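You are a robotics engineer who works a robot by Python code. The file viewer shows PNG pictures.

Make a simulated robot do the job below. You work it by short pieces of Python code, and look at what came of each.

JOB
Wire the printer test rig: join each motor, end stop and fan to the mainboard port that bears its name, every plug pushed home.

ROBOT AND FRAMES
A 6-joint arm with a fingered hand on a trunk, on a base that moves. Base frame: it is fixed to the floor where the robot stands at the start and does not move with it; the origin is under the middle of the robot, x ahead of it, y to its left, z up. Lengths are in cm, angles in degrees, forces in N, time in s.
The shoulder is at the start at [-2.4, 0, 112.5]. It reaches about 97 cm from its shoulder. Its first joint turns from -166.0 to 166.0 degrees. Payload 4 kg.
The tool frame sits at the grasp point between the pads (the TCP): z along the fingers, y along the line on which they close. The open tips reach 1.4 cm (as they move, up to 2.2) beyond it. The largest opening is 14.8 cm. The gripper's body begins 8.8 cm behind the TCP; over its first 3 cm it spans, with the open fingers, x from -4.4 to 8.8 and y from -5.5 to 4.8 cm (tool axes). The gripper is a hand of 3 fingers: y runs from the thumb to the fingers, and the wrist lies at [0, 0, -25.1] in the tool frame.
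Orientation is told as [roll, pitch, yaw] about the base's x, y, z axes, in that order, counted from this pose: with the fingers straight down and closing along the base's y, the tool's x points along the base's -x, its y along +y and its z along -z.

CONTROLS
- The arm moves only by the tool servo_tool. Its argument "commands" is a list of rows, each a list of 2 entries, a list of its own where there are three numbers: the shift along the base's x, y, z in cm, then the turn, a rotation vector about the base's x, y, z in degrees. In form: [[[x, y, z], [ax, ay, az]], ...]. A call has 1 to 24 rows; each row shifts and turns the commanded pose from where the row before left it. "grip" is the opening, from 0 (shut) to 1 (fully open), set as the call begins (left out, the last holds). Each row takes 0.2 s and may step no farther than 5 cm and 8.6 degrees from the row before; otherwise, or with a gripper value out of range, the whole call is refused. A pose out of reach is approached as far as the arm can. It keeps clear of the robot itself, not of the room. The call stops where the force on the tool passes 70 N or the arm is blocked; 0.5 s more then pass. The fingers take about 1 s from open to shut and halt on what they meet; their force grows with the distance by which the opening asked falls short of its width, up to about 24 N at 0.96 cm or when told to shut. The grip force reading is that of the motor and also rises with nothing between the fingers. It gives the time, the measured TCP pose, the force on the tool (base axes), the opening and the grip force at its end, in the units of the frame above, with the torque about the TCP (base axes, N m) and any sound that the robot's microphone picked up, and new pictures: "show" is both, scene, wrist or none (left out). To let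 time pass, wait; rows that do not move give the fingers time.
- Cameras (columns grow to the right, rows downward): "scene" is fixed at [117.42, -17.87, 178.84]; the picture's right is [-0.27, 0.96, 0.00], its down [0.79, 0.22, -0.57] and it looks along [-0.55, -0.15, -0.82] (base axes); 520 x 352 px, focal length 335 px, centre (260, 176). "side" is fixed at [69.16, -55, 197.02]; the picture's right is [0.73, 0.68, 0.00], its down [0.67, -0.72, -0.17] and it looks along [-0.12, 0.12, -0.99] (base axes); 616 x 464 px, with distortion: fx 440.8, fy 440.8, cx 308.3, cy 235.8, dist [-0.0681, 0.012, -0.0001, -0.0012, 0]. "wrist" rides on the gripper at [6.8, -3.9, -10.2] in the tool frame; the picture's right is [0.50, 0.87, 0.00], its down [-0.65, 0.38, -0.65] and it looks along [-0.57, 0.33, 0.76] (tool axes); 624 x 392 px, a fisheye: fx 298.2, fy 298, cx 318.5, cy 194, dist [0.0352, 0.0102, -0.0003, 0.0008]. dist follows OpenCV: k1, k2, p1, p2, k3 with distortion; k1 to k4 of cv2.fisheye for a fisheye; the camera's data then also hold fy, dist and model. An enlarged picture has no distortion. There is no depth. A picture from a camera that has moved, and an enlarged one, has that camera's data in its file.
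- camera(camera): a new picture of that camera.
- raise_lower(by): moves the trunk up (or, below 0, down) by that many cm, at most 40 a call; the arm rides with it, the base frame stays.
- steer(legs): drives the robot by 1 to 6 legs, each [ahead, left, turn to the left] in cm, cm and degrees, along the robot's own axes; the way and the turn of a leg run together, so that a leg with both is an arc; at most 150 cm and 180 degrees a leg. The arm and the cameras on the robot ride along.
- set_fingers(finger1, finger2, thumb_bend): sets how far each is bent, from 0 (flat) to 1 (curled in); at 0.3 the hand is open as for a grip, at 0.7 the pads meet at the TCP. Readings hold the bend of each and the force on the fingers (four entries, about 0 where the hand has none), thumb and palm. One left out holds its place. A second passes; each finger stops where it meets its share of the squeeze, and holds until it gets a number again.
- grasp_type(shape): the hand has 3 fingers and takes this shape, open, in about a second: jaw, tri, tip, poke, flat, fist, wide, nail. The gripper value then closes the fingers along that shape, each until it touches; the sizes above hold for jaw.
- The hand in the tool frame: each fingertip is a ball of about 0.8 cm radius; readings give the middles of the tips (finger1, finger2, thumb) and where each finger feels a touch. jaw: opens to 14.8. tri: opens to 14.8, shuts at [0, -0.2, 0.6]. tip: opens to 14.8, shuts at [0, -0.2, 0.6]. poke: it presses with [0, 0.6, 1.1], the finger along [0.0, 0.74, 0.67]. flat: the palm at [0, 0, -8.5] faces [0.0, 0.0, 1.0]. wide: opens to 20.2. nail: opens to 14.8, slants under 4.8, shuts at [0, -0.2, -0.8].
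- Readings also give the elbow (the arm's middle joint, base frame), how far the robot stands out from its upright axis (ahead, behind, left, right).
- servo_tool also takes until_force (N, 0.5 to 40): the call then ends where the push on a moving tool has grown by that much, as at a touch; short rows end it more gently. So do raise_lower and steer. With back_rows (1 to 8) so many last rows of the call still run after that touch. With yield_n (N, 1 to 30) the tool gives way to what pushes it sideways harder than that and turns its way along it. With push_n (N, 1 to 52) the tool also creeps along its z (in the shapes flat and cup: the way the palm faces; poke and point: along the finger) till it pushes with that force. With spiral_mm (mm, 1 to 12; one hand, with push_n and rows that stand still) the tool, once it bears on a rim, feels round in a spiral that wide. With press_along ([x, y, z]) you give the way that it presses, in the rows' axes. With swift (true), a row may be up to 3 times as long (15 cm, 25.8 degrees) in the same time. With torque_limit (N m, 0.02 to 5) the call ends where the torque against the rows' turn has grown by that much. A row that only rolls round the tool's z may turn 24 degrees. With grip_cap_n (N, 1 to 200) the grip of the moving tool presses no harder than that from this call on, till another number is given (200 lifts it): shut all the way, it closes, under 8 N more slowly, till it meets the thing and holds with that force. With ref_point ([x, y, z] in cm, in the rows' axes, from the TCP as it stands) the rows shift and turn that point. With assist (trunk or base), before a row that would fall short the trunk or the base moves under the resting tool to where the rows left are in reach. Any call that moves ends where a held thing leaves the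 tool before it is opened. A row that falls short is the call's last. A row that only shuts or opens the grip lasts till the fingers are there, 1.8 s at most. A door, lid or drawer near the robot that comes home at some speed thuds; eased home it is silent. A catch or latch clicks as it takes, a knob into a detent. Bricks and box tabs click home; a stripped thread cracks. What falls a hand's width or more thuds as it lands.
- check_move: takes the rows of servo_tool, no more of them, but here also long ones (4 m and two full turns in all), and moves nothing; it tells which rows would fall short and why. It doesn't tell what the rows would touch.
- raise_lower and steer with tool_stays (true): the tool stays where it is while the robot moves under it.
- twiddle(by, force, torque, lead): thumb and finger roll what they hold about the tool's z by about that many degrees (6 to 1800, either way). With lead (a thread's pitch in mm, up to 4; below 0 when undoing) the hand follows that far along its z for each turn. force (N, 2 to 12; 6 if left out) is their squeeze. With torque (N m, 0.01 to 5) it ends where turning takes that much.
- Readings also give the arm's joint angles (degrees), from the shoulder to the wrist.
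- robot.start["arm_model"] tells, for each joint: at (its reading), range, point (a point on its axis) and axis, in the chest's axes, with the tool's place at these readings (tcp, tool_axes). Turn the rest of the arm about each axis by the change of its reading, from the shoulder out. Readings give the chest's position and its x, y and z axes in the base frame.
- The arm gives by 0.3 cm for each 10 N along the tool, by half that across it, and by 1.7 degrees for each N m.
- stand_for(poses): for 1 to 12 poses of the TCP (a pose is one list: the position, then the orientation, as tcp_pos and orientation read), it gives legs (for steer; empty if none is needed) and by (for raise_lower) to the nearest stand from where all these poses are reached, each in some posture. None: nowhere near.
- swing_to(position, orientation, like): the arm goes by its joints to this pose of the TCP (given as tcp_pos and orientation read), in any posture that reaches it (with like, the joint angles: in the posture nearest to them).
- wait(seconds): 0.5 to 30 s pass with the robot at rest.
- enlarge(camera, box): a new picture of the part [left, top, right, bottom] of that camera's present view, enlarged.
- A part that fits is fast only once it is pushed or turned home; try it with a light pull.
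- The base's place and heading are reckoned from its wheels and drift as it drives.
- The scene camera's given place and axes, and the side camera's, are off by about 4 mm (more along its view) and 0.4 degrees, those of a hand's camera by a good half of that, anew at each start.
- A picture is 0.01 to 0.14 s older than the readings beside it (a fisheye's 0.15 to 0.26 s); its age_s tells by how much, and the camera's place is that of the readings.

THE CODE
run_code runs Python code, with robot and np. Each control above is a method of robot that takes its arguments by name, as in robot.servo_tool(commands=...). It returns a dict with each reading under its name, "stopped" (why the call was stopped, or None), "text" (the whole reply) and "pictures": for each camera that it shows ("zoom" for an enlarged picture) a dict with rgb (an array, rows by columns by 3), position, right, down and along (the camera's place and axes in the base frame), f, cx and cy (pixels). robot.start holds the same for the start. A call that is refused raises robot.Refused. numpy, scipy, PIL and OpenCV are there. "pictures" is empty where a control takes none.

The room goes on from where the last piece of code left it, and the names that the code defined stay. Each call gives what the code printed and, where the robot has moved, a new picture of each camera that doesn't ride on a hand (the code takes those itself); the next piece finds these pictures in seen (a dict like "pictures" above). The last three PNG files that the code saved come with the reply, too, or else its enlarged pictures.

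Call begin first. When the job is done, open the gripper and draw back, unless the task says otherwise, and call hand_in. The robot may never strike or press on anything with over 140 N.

Request:
begin()

```text
The code runs in /workdir/runs/start0.
clock: 0.0
tcp_pos: [22.51, -35.71, 111.11]
orientation: [0.0, 0.0, 0.1]
contact_force: [0.4, 0.1, 0.1]
wrist_torque: [-0.01, 0.02, -0.02]
gripper_width: 14.79
finger_force: 0.0
shape: jaw
bend: [0.3, 0.3, 0.3]
finger forces: [0.0, 0.0, 0.0, 0.0, 0.0, 0.0]
fingertips: [[7.12, 4.09, 0.54], [-7.03, 4.09, 0.59], [-0.04, -8.23, 0.55]]
joint angles: [58.9, 7.2, 0.0, 105.8, 7.3, 63.2, -152.0]
elbow: [6.51, -6.76, 148.1]
trunk travel left (down, up): [-27.5, 4.2]
robot x, y, heading: [-0.04, -0.2, 0.1]
stands out: [30.8, 27.8, 35.9, 44.8]
chest position: [-5.32, -0.03, 113.06]
chest axes: [[0.9912, 0.0, -0.1322], [0.0, 1.0, 0.0], [0.1322, 0.0, 0.9912]]
at 0 s; pictures: scene, side
```

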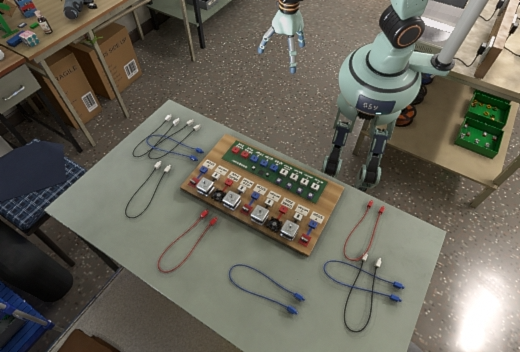

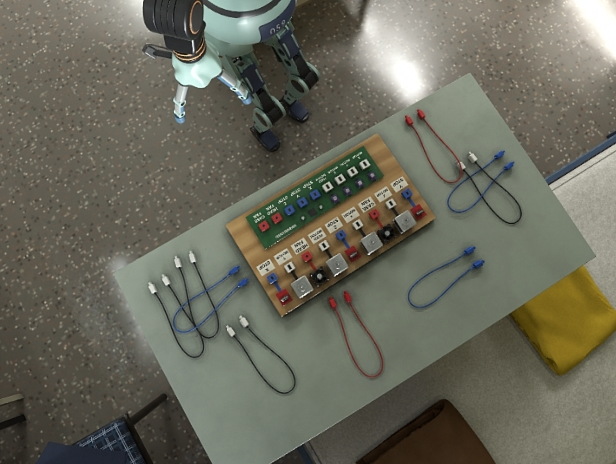

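```python
print(robot.start.keys())
print(robot.start['arm_model'])
for k,v in robot.start['pictures'].items(): print(k,{a:b for a,b in v.items() if a!='rgb'})
r=robot.enlarge(camera='side',box=[220,125,445,325])
print(r['text'])
z=r['pictures']['zoom']; print({a:b for a,b in z.items() if a!='rgb'}, z['rgb'].shape)
r=robot.enlarge(camera='scene',box=[175,125,350,265])
```

```text
dict_keys(['stopped', 'text', 'clock', 'tcp_pos', 'orientation', 'contact_force', 'wrist_torque', 'gripper_width', 'finger_force', 'shape', 'bend', 'finger forces', 'fingertips', 'joint angles', 'elbow', 'trunk travel left (down, up)', 'robot x, y, heading', 'stands out', 'chest position', 'chest axes', 'pictures', 'arm_model'])
{'at': [58.86, 7.2, 0.0, 105.82, 7.31, 63.21, -151.96], 'range': [[-164.0, 164.0], [-84.0, 118.0], [0.0, 0.0], [2.0, 147.0], [-164.0, 164.0], [-115.0, 115.0], [-172.0, 172.0]], 'point': [[3.0, 0.0, -16.75], [3.0, 0.0, 0.0], [3.73, -1.2, 11.14], [7.38, -7.24, 36.67], [13.41, -17.23, 35.84], [24.6, -35.74, 26.65], [25.53, -35.74, 19.72]], 'axis': [[0.0, 0.0, -1.0], [0.8559, 0.5172, 0.0], [0.0, 0.0, 0.0], [0.8559, 0.5172, 0.0], [0.476, -0.7877, -0.391], [0.8747, 0.4704, 0.1172], [0.1328, 0.0, -0.9911]], 'slides': [False, False, False, False, False, False, False], 'tcp': [27.92, -35.74, 1.81], 'tool_axes': [[-0.9911, -0.0003, -0.1328], [-0.0003, 1.0, 0.0], [0.1328, 0.0, -0.9911]]}
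scene {'position': array([117.42, -17.87, 178.84]), 'right': array([-0.2697,  0.9629,  0.    ]), 'down': array([ 0.7889,  0.2209, -0.5735]), 'along': array([-0.5522, -0.1547, -0.8192]), 'f': 335.1, 'cx': 260.0, 'cy': 176.0, 'age_s': 0.099}
wrist {'position': array([ 15.6 , -39.5 , 121.28]), 'right': array([-0.4986,  0.8669, -0.0013]), 'down': array([0.6547, 0.3774, 0.6549]), 'along': array([ 0.5682,  0.3257, -0.7557]), 'f': 298.2, 'cx': 318.5, 'cy': 194.0, 'fy': 298.0, 'dist': array([ 0.0352,  0.0102, -0.0003,  0.0008]), 'model': 'fisheye', 'age_s': 0.191}
side {'position': array([ 69.16, -55.  , 197.02]), 'right': array([0.7296, 0.6839, 0.    ]), 'down': array([ 0.6738, -0.7188, -0.1711]), 'along': array([-0.117 ,  0.1248, -0.9853]), 'f': 440.8, 'cx': 308.3, 'cy': 235.8, 'fy': 440.8, 'dist': array([-0.0681,  0.012 , -0.0001, -0.0012,  0.    ]), 'model': 'radial', 'age_s': 0.105}
2.29 times; it has an f, cx and cy of its own
{'position': array([ 69.16, -55.  , 197.02]), 'right': array([0.7296, 0.6839, 0.    ]), 'down': array([ 0.6738, -0.7188, -0.1711]), 'along': array([-0.117 ,  0.1248, -0.9853]), 'f': 1007.3, 'cx': 251.3, 'cy': 255.9, 'age_s': 0.105} (462, 616, 3)
at 0 s; pictures: 002_zoom.png, 003_zoom.png
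```

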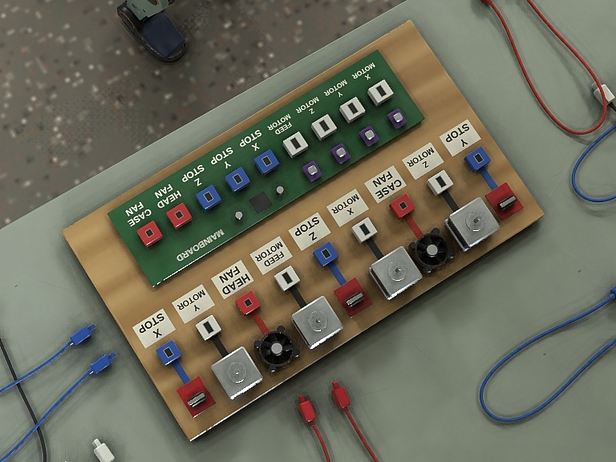

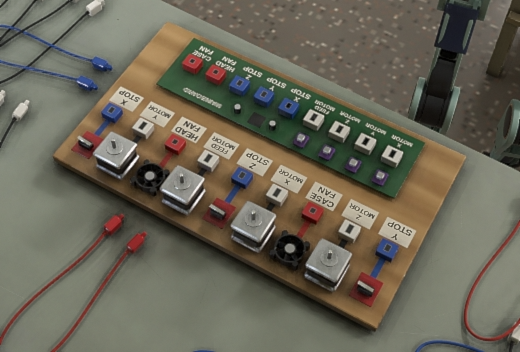

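```python
r=robot.enlarge(camera='side',box=[135,240,265,340])
r=robot.enlarge(camera='side',box=[300,140,400,215])
r=robot.enlarge(camera='side',box=[390,95,540,235])
```

```text
at 0 s; pictures: 004_zoom.png, 005_zoom.png, 006_zoom.png
```

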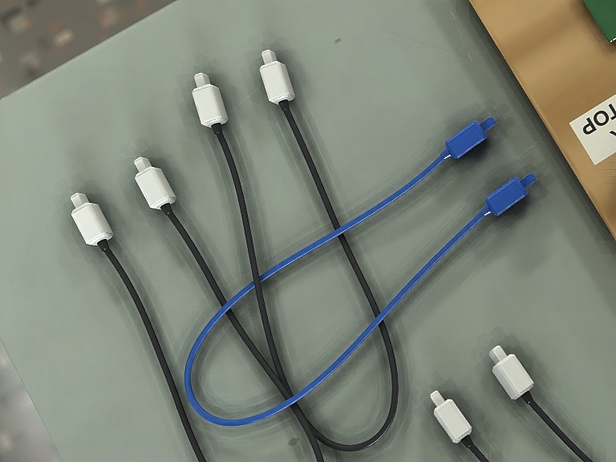

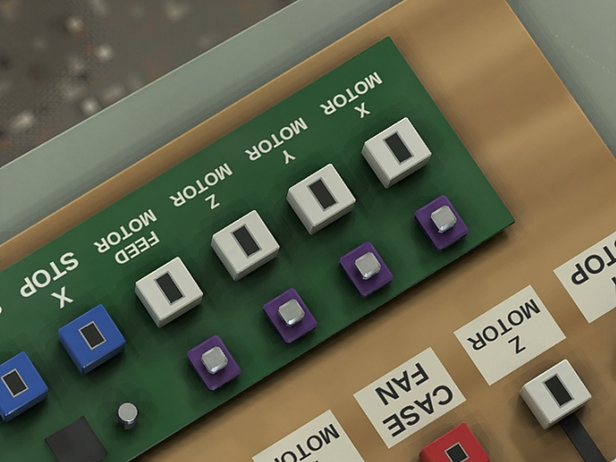

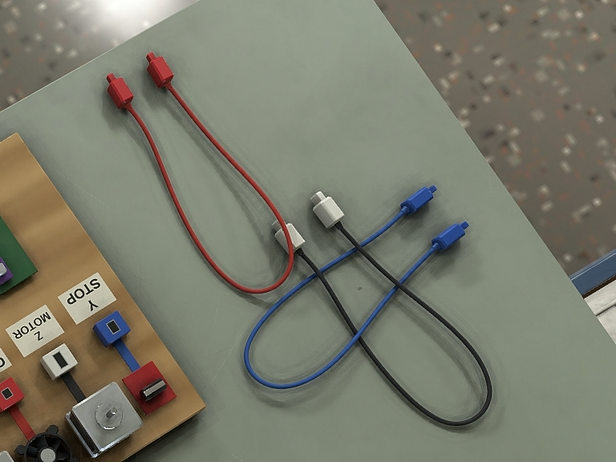

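```python
import cv2, numpy as np, time, json
from PIL import Image, ImageDraw
from scipy.spatial.transform import Rotation as Rot
np.set_printoptions(precision=2,suppress=True,linewidth=160)
def camR(c): return np.array([c['right'],c['down'],c['along']],float)
def ray(c,u,v):
    f=c['f']; fy=c.get('fy',f)
    K=np.array([[f,0,c['cx']],[0,fy,c['cy']],[0,0,1.]])
    m=c.get('model')
    p=np.array([[[u,v]]],float)
    if m=='fisheye': x,y=cv2.fisheye.undistortPoints(p,K,np.array(c['dist'],float))[0,0]
    elif m=='radial': x,y=cv2.undistortPoints(p,K,np.array(c['dist'],float))[0,0]
    else: x,y=(u-c['cx'])/f,(v-c['cy'])/fy
    d=camR(c).T@np.array([x,y,1.]); return np.array(c['position'],float),d/np.linalg.norm(d)
def proj(c,P):
    P=np.atleast_2d(np.array(P,float)); q=(P-c['position'])@camR(c).T
    f=c['f']; fy=c.get('fy',f); m=c.get('model')
    K=np.array([[f,0,c['cx']],[0,fy,c['cy']],[0,0,1.]])
    if m=='fisheye': return cv2.fisheye.projectPoints(q[None],np.zeros(3),np.zeros(3),K,np.array(c['dist'],float))[0][0]
    if m=='radial': return cv2.projectPoints(q,np.zeros(3),np.zeros(3),K,np.array(c['dist'],float))[0][:,0]
    return np.c_[q[:,0]/q[:,2]*f+c['cx'],q[:,1]/q[:,2]*fy+c['cy']]
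def onz(c,u,v,z):
    o,d=ray(c,u,v); return o+d*(z-o[2])/d[2]
def tri(*obs):
    A=np.zeros((3,3));b=np.zeros(3);rs=[]
    for c,u,v in obs:
        o,d=ray(c,u,v); M=np.eye(3)-np.outer(d,d); A+=M;b+=M@o; rs.append((o,M))
    p=np.linalg.solve(A,b); return p,[round(float(np.linalg.norm(M@(p-o))),2) for o,M in rs]
def zoom(cam,box): return robot.enlarge(camera=cam,box=[int(x) for x in box])['pictures']['zoom']
zs=zoom('side',[220,125,445,325]); zc=zoom('scene',[175,125,350,265])
for n,a,b in [('mb casefan',(149,233),(191,61)),('mb xmotor',(381,90),(393,153)),('xstop',(167,352),(112,108)),('ystop',(478,158),(386,248)),('corner',(64,229),(167,22)),('corner2',(410,19),(466,158)),('corner3',(190,440),(53,155)),('corner4',(543,211),(377,325)),('redplug',(306,407),(114,224)),('red2',(340,394),(136,242))]:
    print(n,tri((zs,*a),(zc,*b)))
S=robot.start['pictures']['side'];C=robot.start['pictures']['scene']
print(tri((S,113,271),(C,168,99)),tri((S,470,73),(C,446,231)))
```

```text
mb casefan (array([ 45.91, -47.02,  86.04]), [0.16, 0.16])
mb xmotor (array([ 53.63, -16.6 ,  85.92]), [0.06, 0.06])
xstop (array([ 56.52, -55.13,  85.56]), [0.03, 0.03])
ystop (array([ 67.12, -14.85,  85.09]), [0.14, 0.14])
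corner (array([ 38.23, -53.3 ,  84.29]), [0.3, 0.3])
corner2 (array([49.94, -6.85, 83.35]), [0.16, 0.16])
corner3 (array([ 64.98, -60.44,  84.09]), [0.11, 0.11])
corner4 (array([ 76.67, -13.99,  83.71]), [0.13, 0.13])
redplug (array([ 71.97, -49.07,  82.91]), [0.22, 0.22])
red2 (array([ 73.75, -45.4 ,  83.14]), [0.2, 0.2])
(array([ 25.1 , -82.87,  83.04]), [0.63, 0.63]) (array([57.02, 26.03, 82.47]), [0.0, 0.0])
at 0 s; pictures: 007_zoom.png, 008_zoom.png
```

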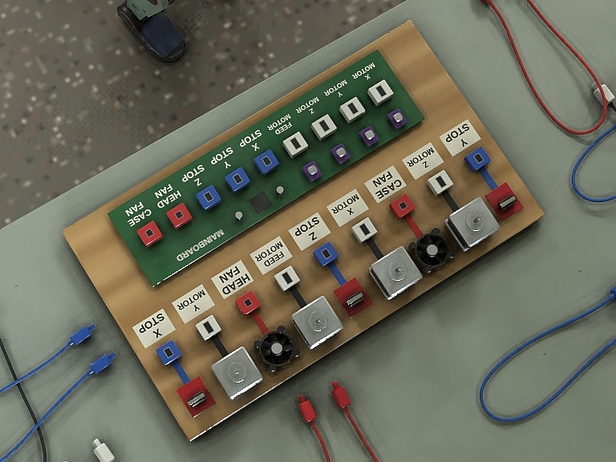

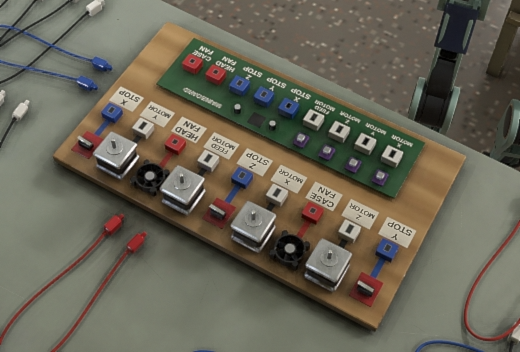

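```python
def rect(c,x0,x1,y0,y1,z,s=10):
    # image: up=+x, left=+y
    xs=np.arange(x1,x0,-1/s); ys=np.arange(y1,y0,-1/s)
    X,Y=np.meshgrid(xs,ys,indexing='ij')
    uv=proj(c,np.c_[X.ravel(),Y.ravel(),np.full(X.size,z)]).reshape(*X.shape,2).astype(np.float32)
    im=cv2.remap(np.ascontiguousarray(c['rgb']),uv[...,0],uv[...,1],cv2.INTER_CUBIC)
    ok=(uv[...,0]>1)&(uv[...,0]<c['rgb'].shape[1]-2)&(uv[...,1]>1)&(uv[...,1]<c['rgb'].shape[0]-2)
    return im,ok
def grid(im,x0,x1,y0,y1,s,step=10):
    im=im.copy()
    for x in np.arange(np.ceil(x0/step)*step,x1,step):
        r=int((x1-x)*s); cv2.line(im,(0,r),(12,r),(255,255,0),1); cv2.putText(im,'%g'%x,(14,r+4),0,0.4,(255,255,0),1)
        for y in np.arange(np.ceil(y0/step)*step,y1,step): cv2.drawMarker(im,(int((y1-y)*s),r),(255,255,0),cv2.MARKER_CROSS,5)
    for y in np.arange(np.ceil(y0/step)*step,y1,step):
        cc=int((y1-y)*s); cv2.putText(im,'%g'%y,(cc-10,12),0,0.4,(255,255,0),1)
    return im
def save(im,n): Image.fromarray(im).save(n)
def tablemap(z=83,s=10,n='map.png'):
    x0,x1,y0,y1=22,112,-100,30
    out=None
    for box in [[100,200,340,380],[200,290,440,464],[330,60,570,240],[340,180,580,360],[210,120,450,300]]:
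        c=zoom('side',box); im,ok=rect(c,x0,x1,y0,y1,z,s)
        if out is None: out=np.zeros_like(im)
        out[ok]=im[ok]
    save(grid(out,x0,x1,y0,y1,s),n)
tablemap()
save(zoom('scene',[235,0,335,80])['rgb'],'h1.png')
save(robot.camera(camera='wrist')['pictures']['wrist']['rgb'],'w.png')
```

```text
at 0 s; pictures: map.png, h1.png, w.png
```

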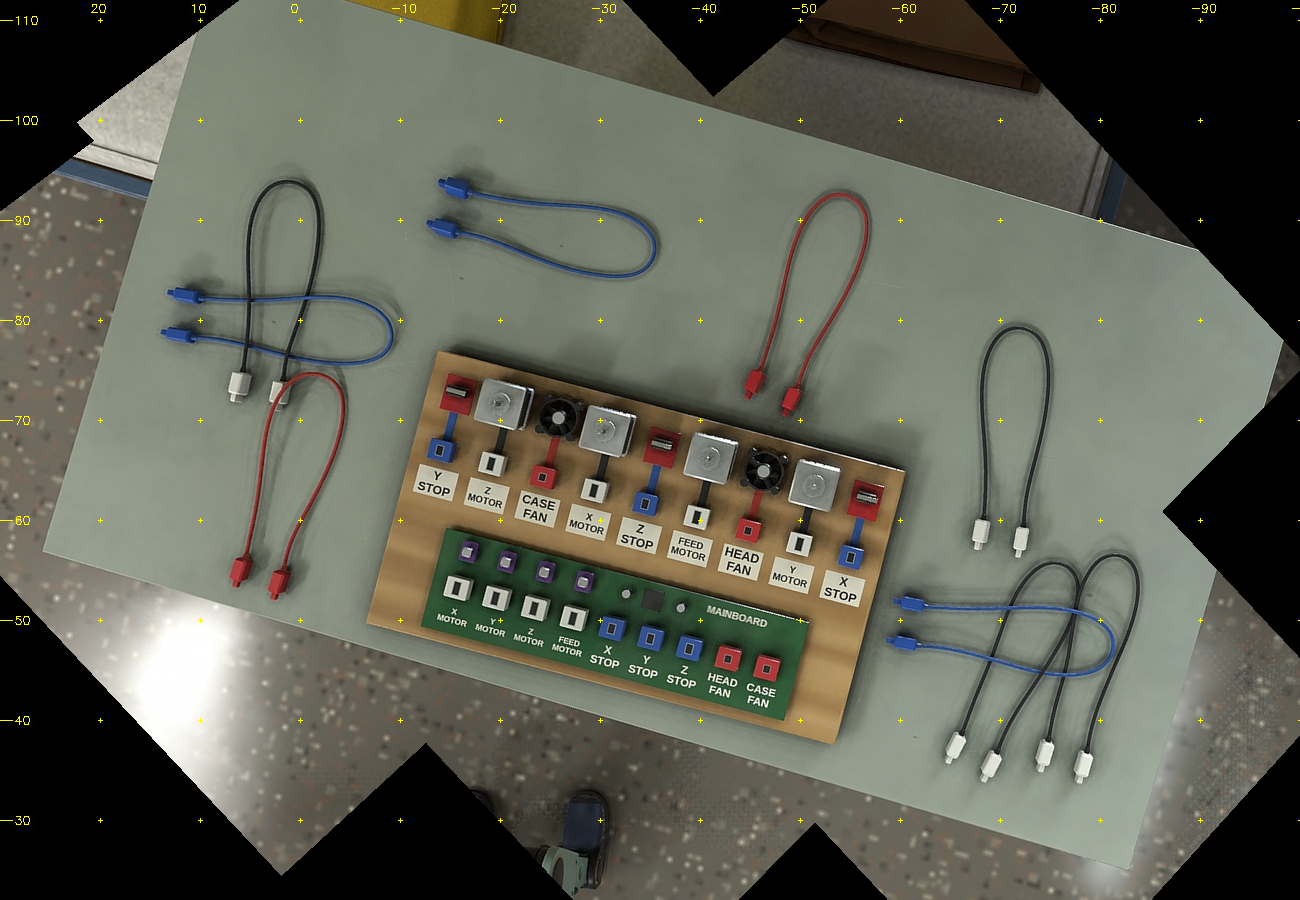

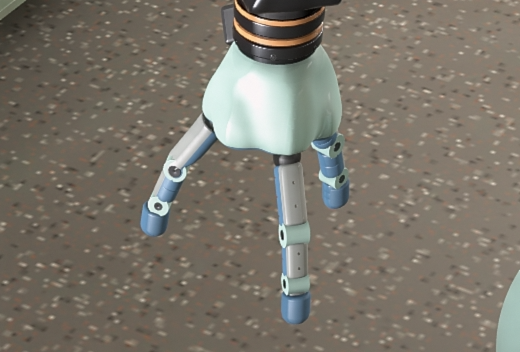

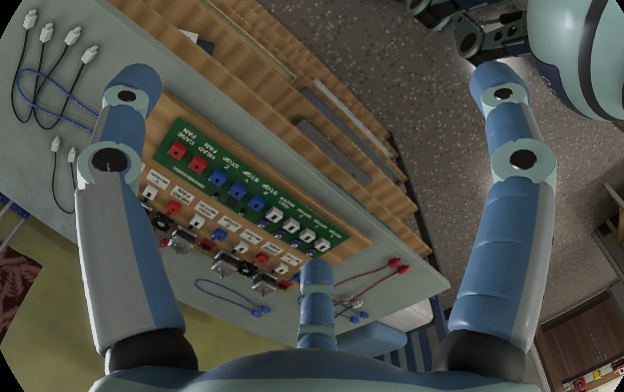

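```python
Z=[[0,0,0],[0,0,0]]
def grip(g,n=1,**k): return robot.servo_tool(commands=[Z]*n,grip=float(g),**k)
ims=[]
for sh in ['jaw','tri','tip','nail']:
    r=robot.grasp_type(shape=sh)
    for g in [0.4,0.25,0.15,0.1,0]:
        r=grip(g)
        print(sh,g,r['gripper_width'],r['bend'],r['fingertips'],r['finger_force'])
        if g==0.15:
            ims.append(np.hstack([zoom('scene',[250,10,320,80])['rgb'][:352,:352],robot.camera(camera='wrist')['pictures']['wrist']['rgb'][:352]]))
print([i.shape for i in ims])
save(np.vstack(ims),'shapes.png')
print(r['text'])
```

```text
jaw 0.4 5.67 [0.54, 0.54, 0.55] [[3.2, 1.81, 0.61], [-3.21, 1.84, 0.6], [-0.02, -3.71, 0.62]] 0.1
jaw 0.25 3.46 [0.63, 0.63, 0.61] [[1.87, 1.14, 0.44], [-1.93, 1.1, 0.4], [0.04, -2.35, 0.47]] 0.0
jaw 0.15 2.15 [0.65, 0.65, 0.64] [[1.64, 0.92, 0.51], [-1.58, 0.91, 0.59], [-0.01, -1.88, 0.64]] 0.1
jaw 0.1 1.52 [0.68, 0.68, 0.66] [[1.17, 0.49, 0.57], [-1.17, 0.56, 0.43], [-0.01, -1.35, 0.52]] 0.0
jaw 0 0.0 [0.7, 0.7, 0.7] [[0.61, 0.39, 0.61], [-0.59, 0.43, 0.63], [-0.01, -0.47, 0.56]] 23.9
tri 0.4 5.96 [0.55, 0.55, 0.54] [[3.11, 1.77, 0.51], [-3.13, 1.79, 0.5], [-0.03, -3.66, 0.56]] 0.0
tri 0.25 3.62 [0.61, 0.61, 0.6] [[2.2, 1.3, 0.58], [-2.18, 1.28, 0.58], [0.05, -2.68, 0.62]] 0.0
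tri 0.15 2.19 [0.65, 0.65, 0.64] [[1.65, 0.9, 0.52], [-1.61, 0.86, 0.4], [0.01, -1.8, 0.66]] 0.1
tri 0.1 1.68 [0.68, 0.68, 0.66] [[1.1, 0.53, 0.42], [-1.13, 0.6, 0.46], [-0.05, -1.32, 0.49]] 0.1
tri 0 0.0 [0.71, 0.71, 0.7] [[0.48, 0.44, 0.6], [-0.44, 0.43, 0.53], [0.06, -0.5, 0.51]] 24.2
tip 0.4 5.92 [0.55, 0.55, 0.54] [[3.21, 1.82, 0.62], [-3.12, 1.77, 0.56], [-0.05, -3.76, 0.65]] 0.2
tip 0.25 3.61 [0.63, 0.63, 0.6] [[1.88, 1.05, 0.38], [-1.89, 1.05, 0.37], [0.02, -2.4, 0.46]] 0.2
tip 0.15 2.3 [0.66, 0.66, 0.64] [[1.48, 0.91, 0.5], [-1.52, 0.94, 0.45], [-0.05, -1.99, 0.46]] 0.0
tip 0.1 1.59 [0.67, 0.67, 0.66] [[1.22, 0.64, 0.53], [-1.18, 0.78, 0.48], [0.02, -1.53, 0.5]] 0.1
tip 0 0.04 [0.7, 0.7, 0.7] [[0.48, 0.42, 0.56], [-0.48, 0.44, 0.5], [0.08, -0.48, 0.64]] 24.0
nail 0.4 5.82 [0.56, 0.56, 0.46] [[3.19, 1.9, -0.2], [-3.24, 1.86, -0.24], [0.0, -3.75, -0.21]] 0.0
nail 0.25 3.47 [0.68, 0.68, 0.53] [[2.03, 1.15, -0.86], [-2.1, 1.11, -0.92], [0.03, -2.48, -0.9]] 0.0
nail 0.15 2.12 [0.71, 0.71, 0.57] [[1.58, 0.86, -0.85], [-1.54, 0.98, -0.86], [-0.04, -1.76, -0.89]] 0.1
nail 0.1 1.46 [0.72, 0.72, 0.6] [[1.22, 0.77, -0.84], [-1.17, 0.63, -0.88], [-0.06, -1.38, -0.82]] 0.1
nail 0 0.0 [0.75, 0.75, 0.65] [[0.57, 0.3, -0.86], [-0.57, 0.3, -0.84], [-0.01, -0.66, -0.77]] 23.9
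[(352, 976, 3), (352, 976, 3), (352, 976, 3), (352, 976, 3)]
clock: 32.2
tcp_pos: [22.51, -35.71, 111.11]
orientation: [0.0, 0.0, 0.1]
contact_force: [1.0, 0.5, -0.1]
mean force: [0.15, 0.07, -0.03]
wrist_torque: [-0.01, 0.01, -0.01]
gripper_width: 0.0
finger_force: 23.9
shape: nail
bend: [0.75, 0.75, 0.65]
finger forces: [0.1, 0.0, 0.0, 0.1, 0.1, 0.0]
fingertips: [[0.57, 0.3, -0.86], [-0.57, 0.3, -0.84], [-0.01, -0.66, -0.77]]
joint angles: [58.9, 7.2, 0.0, 105.8, 7.3, 63.2, -152.0]
elbow: [6.51, -6.76, 148.1]
joints allow a turn about the tool's z of: [320.0, -20.0]
trunk travel left (down, up): [-27.5, 4.2]
robot x, y, heading: [-0.04, -0.2, 0.1]
stands out: [28.3, 27.8, 35.9, 41.9]
chest position: [-5.32, -0.03, 113.06]
chest axes: [[0.9912, 0.0, -0.1322], [0.0, 1.0, 0.0], [0.1322, 0.0, 0.9912]]
at 32 s; pictures: scene, side, shapes.png
```

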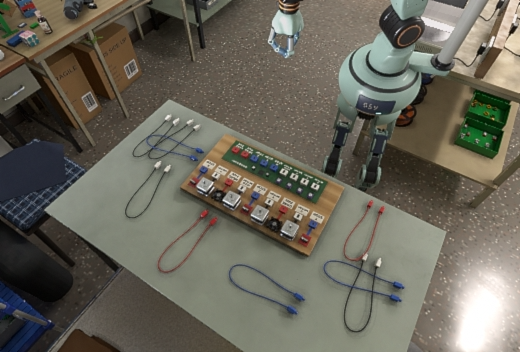

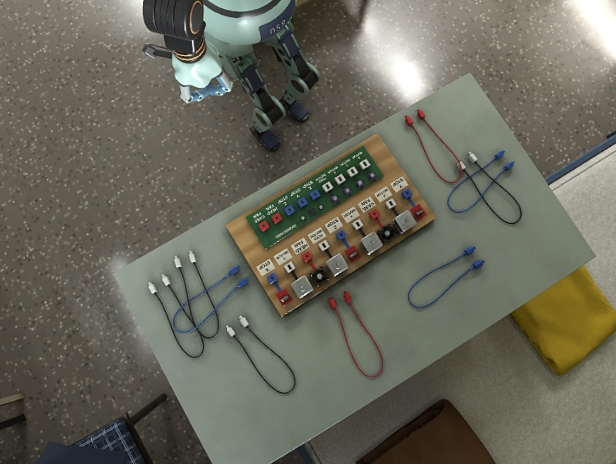

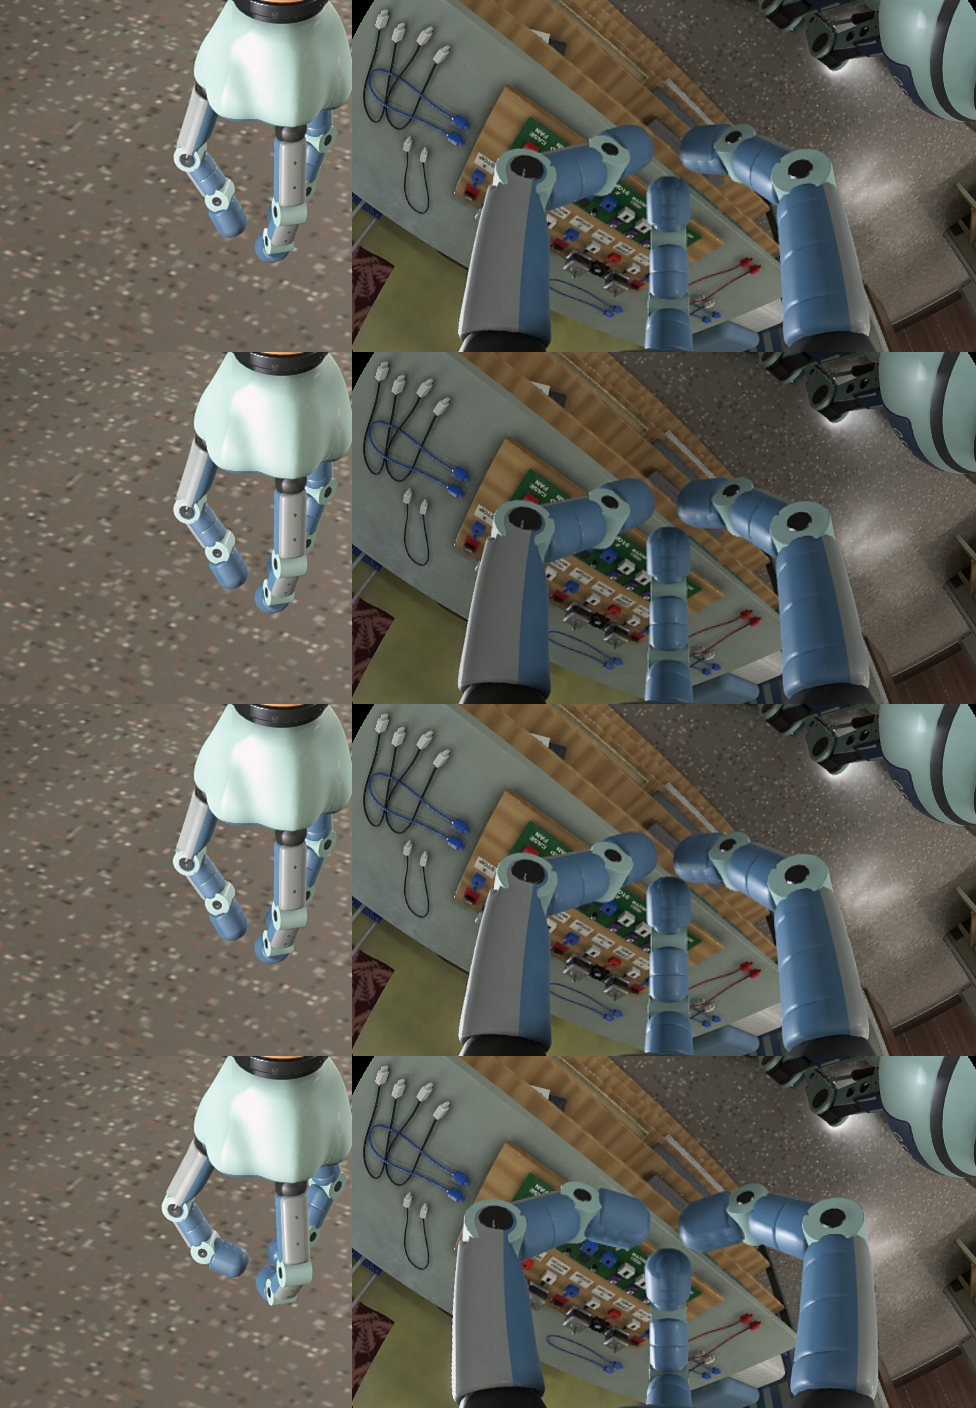

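```python
R0=np.diag([-1.,1,-1])
def o2R(o): return Rot.from_euler('xyz',o,degrees=True).as_matrix()@R0
def R2o(R): return Rot.from_matrix(R@R0.T).as_euler('xyz',degrees=True)
def rv(v): return Rot.from_rotvec(np.array(v,float),degrees=True).as_matrix()
def Rz(a): return rv([0,0,a])
def unit(v): v=np.array(v,float); return v/np.linalg.norm(v)
LAST={'r':r}
def keep(r):
    if 'tcp_pos' in r: LAST['r']=r
    return r
def pose(): r=LAST['r']; return np.array(r['tcp_pos'],float),o2R(r['orientation'])
def sv(rows,**k): return keep(robot.servo_tool(commands=[[[float(x) for x in a],[float(x) for x in b]] for a,b in rows],**k))
def grip(g,n=1,**k): return sv([Z]*n,grip=float(g),**k)
def brief(r=None):
    r=r or LAST['r']
    print('t',r['clock'],'p',r['tcp_pos'],'o',r['orientation'],'F',r['contact_force'],'T',r['wrist_torque'],'w',r['gripper_width'],'ff',r['finger_force'],'q',r['joint angles'],'STOP' if r['stopped'] else '',r['stopped'] or '', [l for l in r['text'].split('\n') if 'sound' in l or 'click' in l or 'short' in l or 'thud' in l])
def mkrows(p0,Ra,p,R,step=3.,astep=7.):
    d=np.array(p,float)-p0; w=Rot.from_matrix(R@Ra.T).as_rotvec(degrees=True)
    n=int(max(1,np.ceil(np.linalg.norm(d)/step),np.ceil(np.linalg.norm(w)/astep)))
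    return [[d/n,w/n]]*n
def go(p=None,R=None,step=3.,astep=7.,**k):
    p0,Ra=pose(); p=p0 if p is None else p; R=Ra if R is None else R
    rows=mkrows(p0,Ra,p,R,step,astep)
    for i in range(0,len(rows),24):
        r=sv(rows[i:i+24],**k)
        if r['stopped']: print('STOPPED',r['stopped']); break
    return r
def wcam(): return robot.camera(camera='wrist')['pictures']['wrist']
AM=robot.start['arm_model']
def fk(q,chest=None):
    if chest is None: chest=(np.array(LAST['r']['chest position']),np.array(LAST['r']['chest axes']).T)
    R=np.eye(3);t=np.zeros(3);pts=[];axs=[]
    for i in range(7):
        a=np.array(AM['axis'][i]);p=np.array(AM['point'][i])
        pts.append(R@p+t);axs.append(R@a)
        if i==2: continue
        Ri=rv(unit(a)*(q[i]-AM['at'][i])); t=t+R@(p-Ri@p); R=R@Ri
    cp,cR=chest
    return cp+cR@(R@np.array(AM['tcp'])+t),cR@R@np.array(AM['tool_axes']).T,[cp+cR@p for p in pts],[cR@a for a in axs]
print(fk(r['joint angles'])[:2],pose())
r=keep(robot.grasp_type(shape='tip')); grip(0.6)
print(robot.check_move(commands=[[[12,-30,-8],[0,0,0]]])['text'])
```

```text
(array([ 22.58, -35.8 , 111.18]), array([[-1., -0.,  0.],
       [-0.,  1., -0.],
       [-0., -0., -1.]])) (array([ 22.51, -35.71, 111.11]), array([[-1., -0.,  0.],
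       [-0.,  1.,  0.],
       [ 0.,  0., -1.]]))
would fall short: row 1 (row 1: the arm is stretched; short by 5.2 cm and 0.0 degrees; no clear posture reaches the last pose from here; it does with the base 0.0 cm ahead and -20.0 to the left; it does with the tool turned by [-30.0, 0.0, 0.0] degrees about the base axes; with assist the robot looks for a place from which the rows are in reach)
fingertips at the last pose, as now bent (base frame): [[30.0, -63.1, 102.4], [39.0, -63.1, 102.4], [34.5, -71.0, 102.4]]
at 35 s; pictures: scene, side
```

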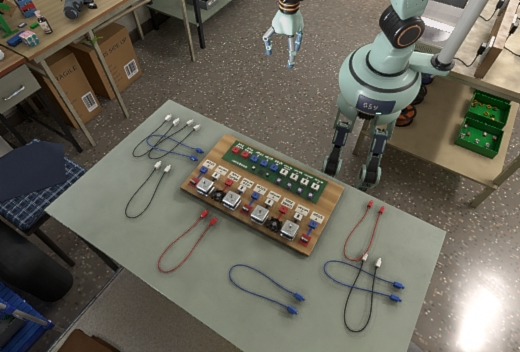

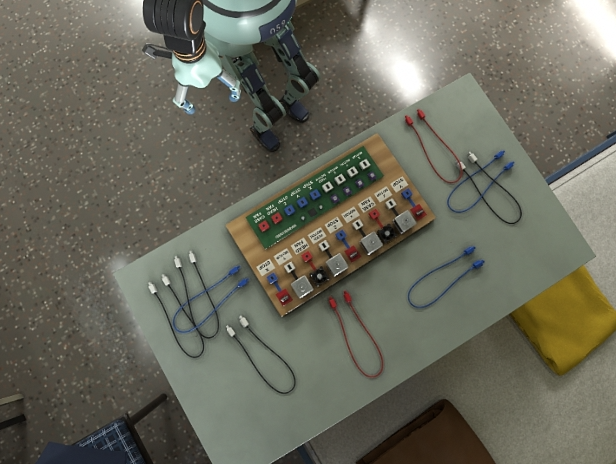

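```python
r=keep(robot.steer(legs=[[0,0,-15],[12,-18,0]])); print(r['text'])
```

```text
clock: 38.1
tcp_pos: [19.16, -60.63, 111.11]
orientation: [0.0, -0.1, -15.3]
contact_force: [0.6, 0.2, -0.3]
wrist_torque: [-0.03, 0.03, -0.02]
gripper_width: 8.92
finger_force: 0.0
shape: tip
bend: [0.46, 0.46, 0.46]
finger forces: [0.1, 0.0, 0.0, 0.0, 0.0, 0.1]
fingertips: [[4.49, 2.59, 0.56], [-4.45, 2.53, 0.64], [-0.04, -5.16, 0.62]]
joint angles: [58.9, 7.2, 0.0, 105.8, 7.3, 63.2, -152.0]
elbow: [11.46, -29.09, 148.31]
trunk travel left (down, up): [-27.5, 4.2]
robot x, y, heading: [7.02, -20.01, -15.4]
stands out: [29.8, 27.8, 36.0, 43.7]
chest position: [1.64, -18.87, 112.82]
chest axes: [[0.9561, -0.2618, -0.1319], [0.2641, 0.9645, -0.0006], [0.1274, -0.0343, 0.9913]]
at 38 s; pictures: scene, side
```

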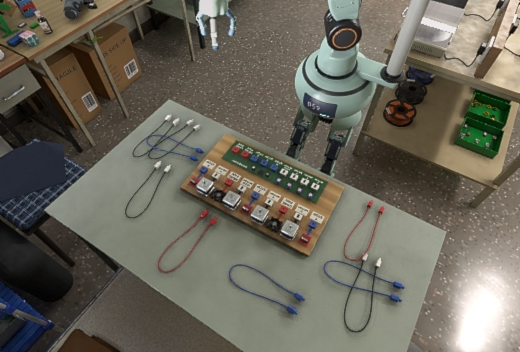

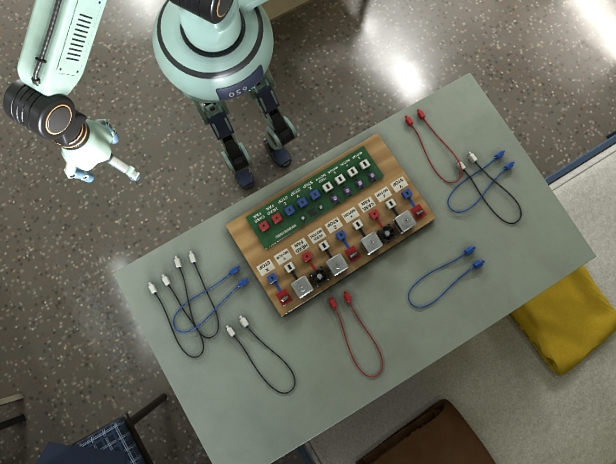

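```python
r=go([33,-64,100],o2R([0,0,-40])); r=go([35,-66,90],o2R([0,0,-40])); brief()
w1=wcam(); save(w1['rgb'],'w.png')
uv=proj(w1,[[36,-67,83]]); print(uv)
z1=zoom('wrist',[uv[0,0]-100,uv[0,1]-63,uv[0,0]+100,uv[0,1]+63]); save(z1['rgb'],'z.png')
```

```text
t 41.3 p [35.09, -66.01, 89.93] o [0.0, 0.5, -40.4] F [1.5, -0.9, 0.3] T [0.01, 0.0, -0.02] w 8.92 ff 0.0 q [41.7, 38.1, 0.0, 91.5, 7.0, 45.2, -111.4]   []
[[305.47 125.89]]
at 41 s; pictures: scene, side, w.png, z.png
```

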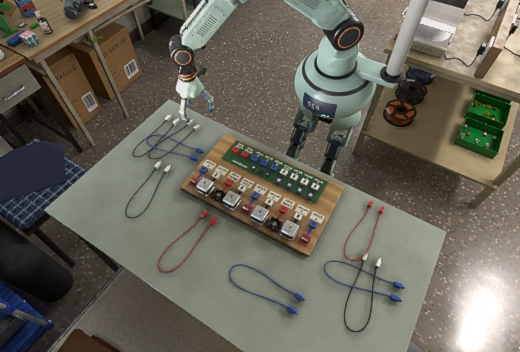

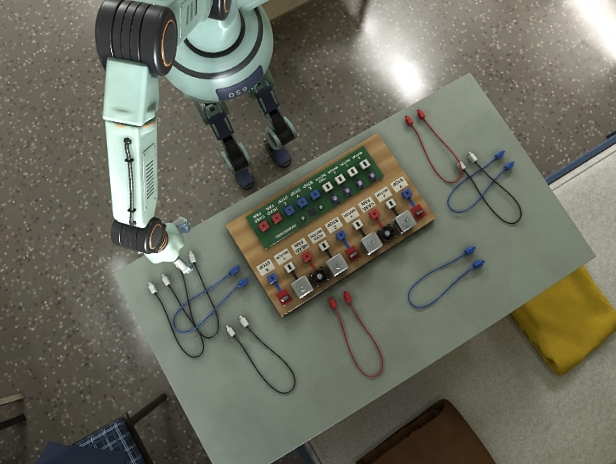

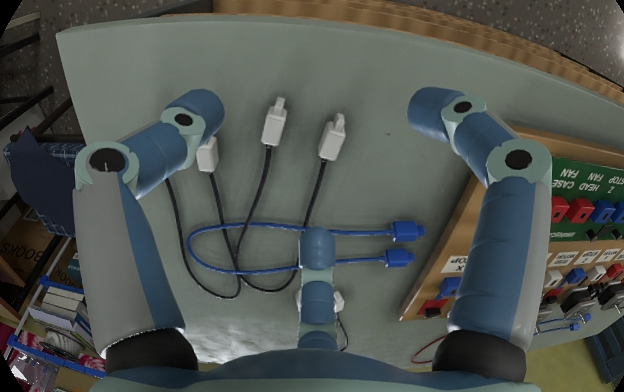

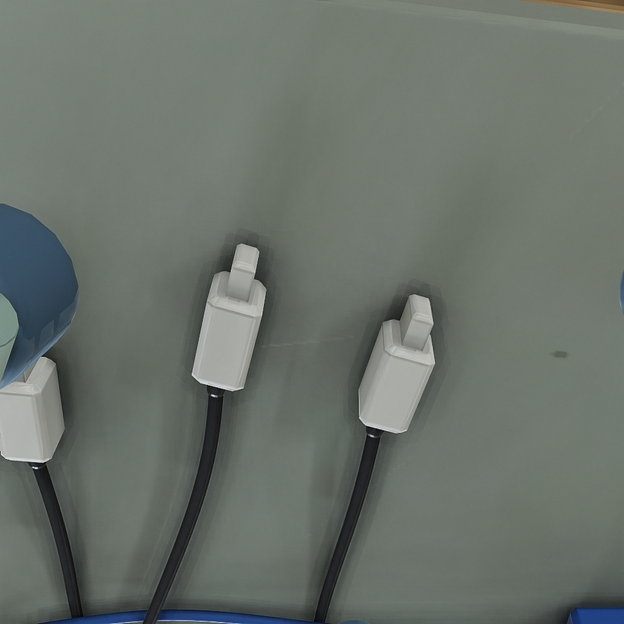

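```python
def wz(P,h=60):
    c=wcam(); u,v=proj(c,[P])[0]
    h=min(h,u,v,624-u,392-v)
    return zoom('wrist',[u-h,v-h,u+h,v+h])
grip(0.8)
P=[36.5,-67.5,83]
go([36,-67,86.5],o2R([0,0,-40])); za=wz(P,70)
go([36,-67,87],o2R([0,0,-120])); zb=wz(P,70); brief()
go([36.5,-67.5,87],o2R([0,0,-210])); zc_=wz(P,70); brief()
print(za['rgb'].shape,{a:b for a,b in za.items() if a!='rgb'})
save(za['rgb'],'a.png');save(zb['rgb'],'b.png');save(zc_['rgb'],'c.png')
```

```text
t 45.8 p [36.12, -66.99, 86.94] o [0.0, 0.0, -120.1] F [0.1, 0.7, 0.1] T [-0.03, 0.04, 0.0] w 11.84 ff 0.1 q [41.2, 42.3, 0.0, 88.9, 7.4, 43.2, -31.6]   []
t 48.8 p [36.3, -67.47, 87.09] o [0.2, -0.1, 150.1] F [0.7, 0.0, 0.9] T [-0.01, 0.0, 0.0] w 11.84 ff 0.0 q [41.2, 43.0, 0.0, 87.4, 6.9, 44.0, 58.7]   []
(624, 624, 3) {'position': array([ 28.33, -65.47,  96.7 ]), 'right': array([ 0.17,  0.99, -0.  ]), 'down': array([ 0.75, -0.13,  0.65]), 'along': array([ 0.64, -0.11, -0.76]), 'f': 1243.7, 'cx': 360.4, 'cy': 529.1, 'age_s': 0.182}
at 49 s; pictures: scene, side, a.png, b.png, c.png
```

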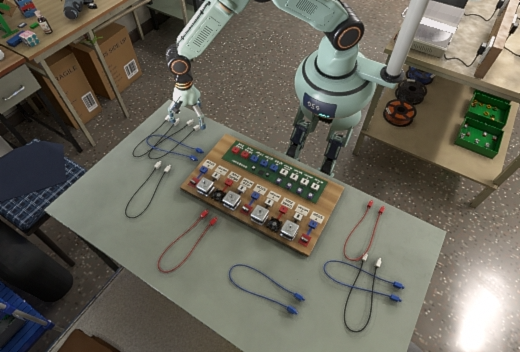

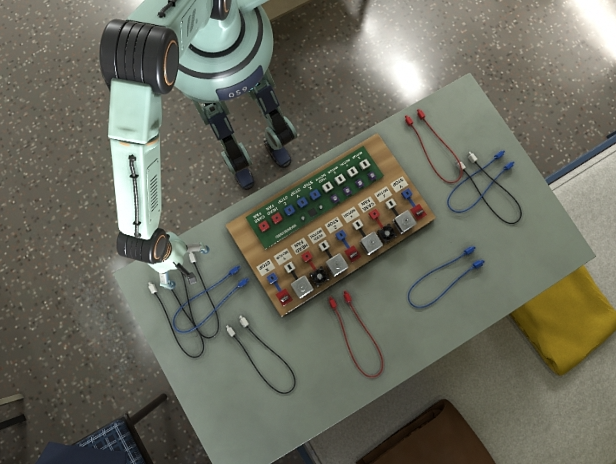

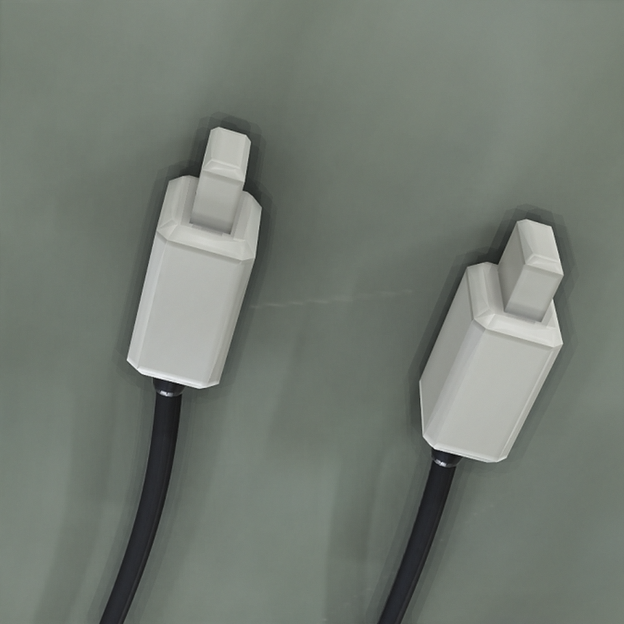

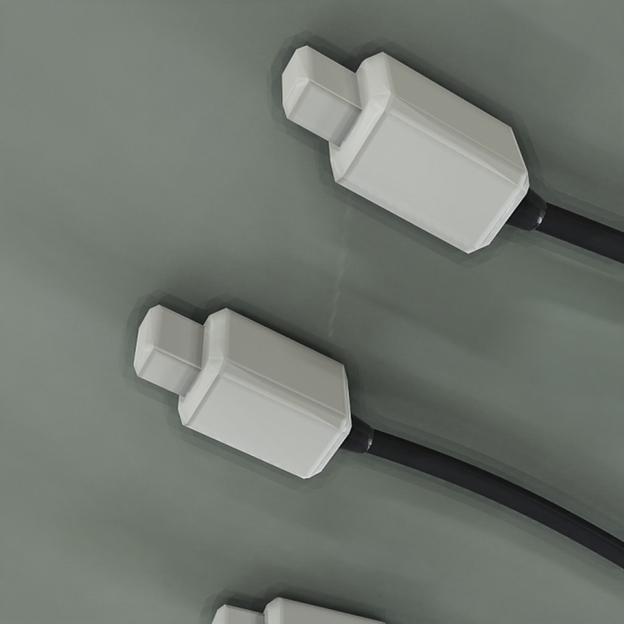

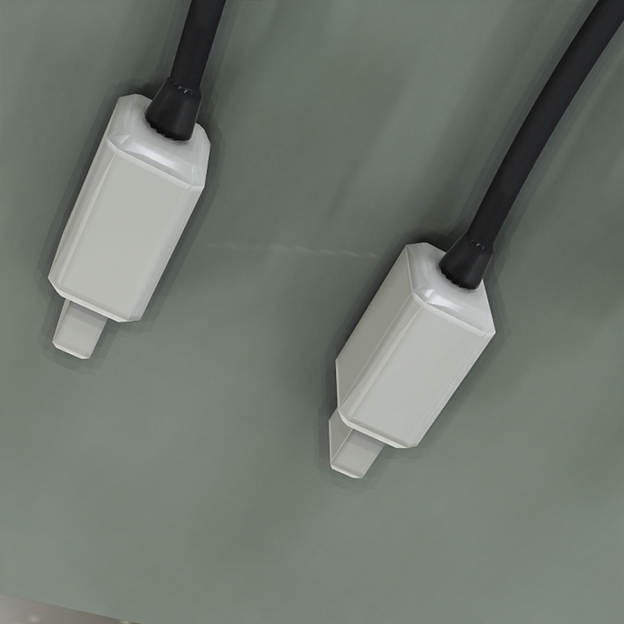

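```python
# right plug in a (y=-65.5)
pts={'Rfl':[(za,474,319),(zb,333,176),(zc_,135,320)],
'Rfr':[(za,561,345),(zb,388,85),(zc_,49,279)],
'Rbl':[(za,424,436),(zb,472,253),(zc_,204,188)],
'Rbr':[(za,507,459),(zb,527,180),(zc_,106,137)],
'Lfl':[(za,157,236),(zb,182,424),(zc_,418,446)],
'Lfr':[(za,253,261),(zb,224,358),(zc_,339,411)],
'Lbl':[(za,128,360),(zb,307,478),(zc_,495,334)],
'Lbr':[(za,218,385),(zb,351,422),(zc_,412,291)],
'Rtip':[(za,534,245),(zb,291,80)],
'Ltip':[(za,229,150),(zb,147,338)],
'Rneck':[(za,446,463),(zb,543,216),(zc_,186,92)],
'Lneck':[(za,168,394),(zb,371,441),(zc_,480,243)],
}
for k,v in pts.items(): print(k,*tri(*v))
```

```text
Rfl [ 36.71 -65.37  83.02] [0.15, 0.02, 0.13]
Rfr [ 37.29 -64.32  83.  ] [0.14, 0.05, 0.1]
Rbl [ 38.43 -66.31  83.06] [0.09, 0.04, 0.1]
Rbr [ 39.   -65.26  83.11] [0.09, 0.09, 0.14]
Lfl [ 34.8  -69.02  83.06] [0.15, 0.11, 0.07]
Lfr [ 35.37 -67.95  83.04] [0.15, 0.07, 0.09]
Lbl [ 36.5  -69.91  83.05] [0.1, 0.04, 0.08]
Lbr [ 37.09 -68.85  83.08] [0.09, 0.04, 0.12]
Rtip [ 36.24 -64.59  82.1 ] [0.06, 0.06]
Ltip [ 34.27 -68.14  82.22] [0.08, 0.08]
Rneck [ 39.36 -66.1   82.51] [0.09, 0.05, 0.08]
Lneck [ 37.46 -69.7   82.47] [0.12, 0.06, 0.09]
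at 49 s; pictures: none, as the robot has not moved
```

```python
go([37,-66,98],o2R([0,0,-150]))
go([48.5,-35,98],o2R([0,0,-45])); go([48.5,-35,91],o2R([0,0,-45])); brief()
save(wcam()['rgb'],'w.png')
a=wz([46.5,-43,85.5],75); b=wz([50.5,-29,85.5],75)
save(a['rgb'],'a.png');save(b['rgb'],'b.png')
```

```text
t 55.5 p [48.59, -34.92, 91.12] o [0.1, -0.2, -45.0] F [-0.5, 1.1, 0.1] T [-0.01, 0.0, -0.02] w 11.84 ff 0.1 q [4.0, 25.0, 0.0, 111.9, 1.1, 35.4, -65.2]   []
at 55 s; pictures: scene, side, w.png, a.png, b.png
```

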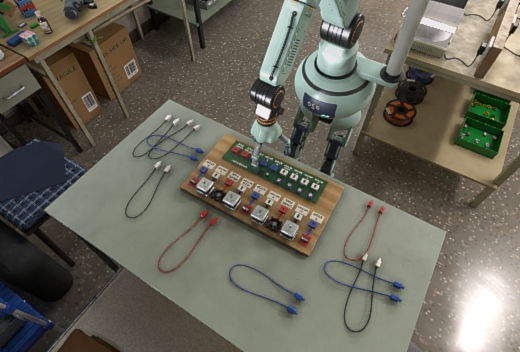

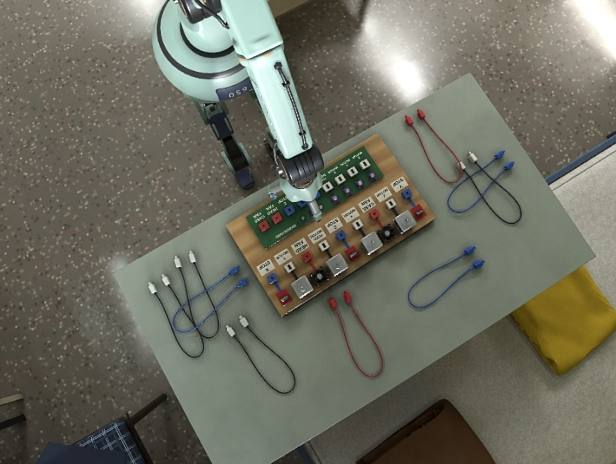

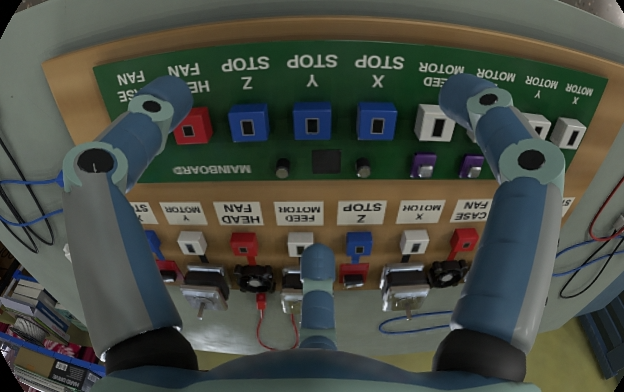

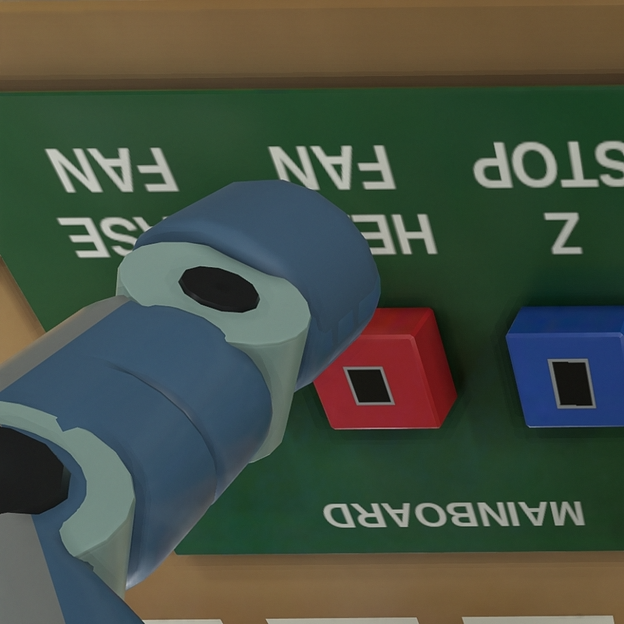

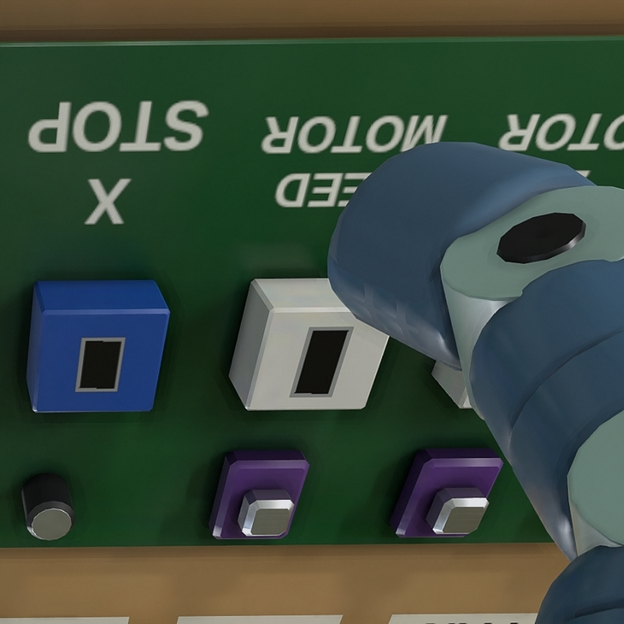

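```python
grip(1.0)
def settle(): return sv([Z,Z])
calib=[]
Pc=np.array([48.5,-35,85.5])
for p,o in [([48.5,-35,90],[0,0,-45]),([50,-35,99],[0,0,-45]),([48.5,-35,91],[0,0,10]),([48.5,-35,91],[0,0,-100]),([48.5,-35,91],[0,0,-160]),([48.5,-35,91],[0,0,-225]),([48.5,-35,98],[0,0,-225]),([50,-35,94],[0,25,-225]),([50,-35,94],[0,0,-135]),([47,-35,94],[15,-20,-45])]:
    r=go(p,o2R(o)); r=settle()
    z=wz(Pc,95); calib.append((r,z)); brief()
ims=[rect(z,44,53,-42,-28,85.5,25)[0] for r,z in calib]
save(np.vstack([np.hstack(ims[i:i+3]+[ims[0]*0]*(3-len(ims[i:i+3]))) for i in range(0,10,3)]),'a.png')
```

```text
t 57.6 p [48.54, -34.99, 89.92] o [0.1, -0.2, -45.0] F [0.0, 0.0, 0.1] T [-0.01, -0.02, -0.03] w 14.82 ff 0.1 q [4.0, 26.2, 0.0, 112.2, 1.1, 33.9, -65.2]   []
t 59.3 p [49.93, -35.23, 99.09] o [0.0, 0.2, -44.7] F [-0.1, -0.3, 0.0] T [0.01, 0.01, -0.01] w 14.82 ff 0.1 q [3.7, 18.4, 0.0, 106.2, 0.8, 48.0, -64.8]   []
t 61.9 p [48.55, -34.84, 90.81] o [0.1, 0.2, 9.9] F [0.5, 0.9, -0.5] T [-0.02, 0.01, -0.01] w 14.82 ff 0.1 q [3.8, 25.1, 0.0, 111.9, 0.7, 35.5, -119.6]   []
t 66.2 p [48.44, -35.06, 91.08] o [-0.2, -0.1, -100.0] F [-0.5, 0.5, 0.5] T [-0.03, -0.01, 0.0] w 14.82 ff 0.0 q [4.0, 25.0, 0.0, 111.8, 0.8, 35.7, -9.9]   []
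t 68.9 p [48.74, -35.02, 90.99] o [0.4, 0.2, -159.8] F [-0.4, 0.5, 0.2] T [-0.02, -0.03, 0.01] w 14.82 ff 0.0 q [3.9, 24.8, 0.0, 112.2, 0.7, 34.9, 50.2]   []
t 72.0 p [48.37, -34.98, 91.12] o [-0.5, -0.2, 135.1] F [-0.2, -0.4, 0.3] T [-0.02, -0.03, 0.01] w 14.82 ff 0.0 q [4.2, 24.8, 0.0, 112.3, 1.8, 35.2, 114.0]   []
t 73.6 p [48.43, -35.01, 97.98] o [0.5, 0.1, 134.8] F [0.3, -0.2, -0.4] T [-0.01, 0.01, -0.01] w 14.82 ff 0.0 q [3.9, 17.6, 0.0, 109.9, 0.2, 45.0, 116.1]   []
t 75.3 p [50.11, -34.93, 94.19] o [-0.4, 23.6, 135.0] F [0.2, 0.0, -0.1] T [0.02, -0.03, -0.05] w 14.82 ff 0.0 q [-3.2, 16.4, 0.0, 126.2, -53.6, 15.8, 172.9]   []
t 79.0 p [49.87, -35.11, 94.1] o [0.2, -0.1, -135.1] F [-0.1, -0.9, 0.5] T [0.03, 0.03, 0.0] w 14.82 ff 0.0 q [3.5, 23.1, 0.0, 108.5, 0.5, 40.8, 25.9]   []
t 82.7 p [47.02, -35.06, 93.83] o [15.1, -20.1, -45.0] F [0.0, 0.1, -0.8] T [0.0, 0.02, -0.02] w 14.82 ff 0.0 q [8.7, 13.1, 0.0, 134.0, 80.6, 8.3, -150.0]   []
at 83 s; pictures: scene, side, a.png
```

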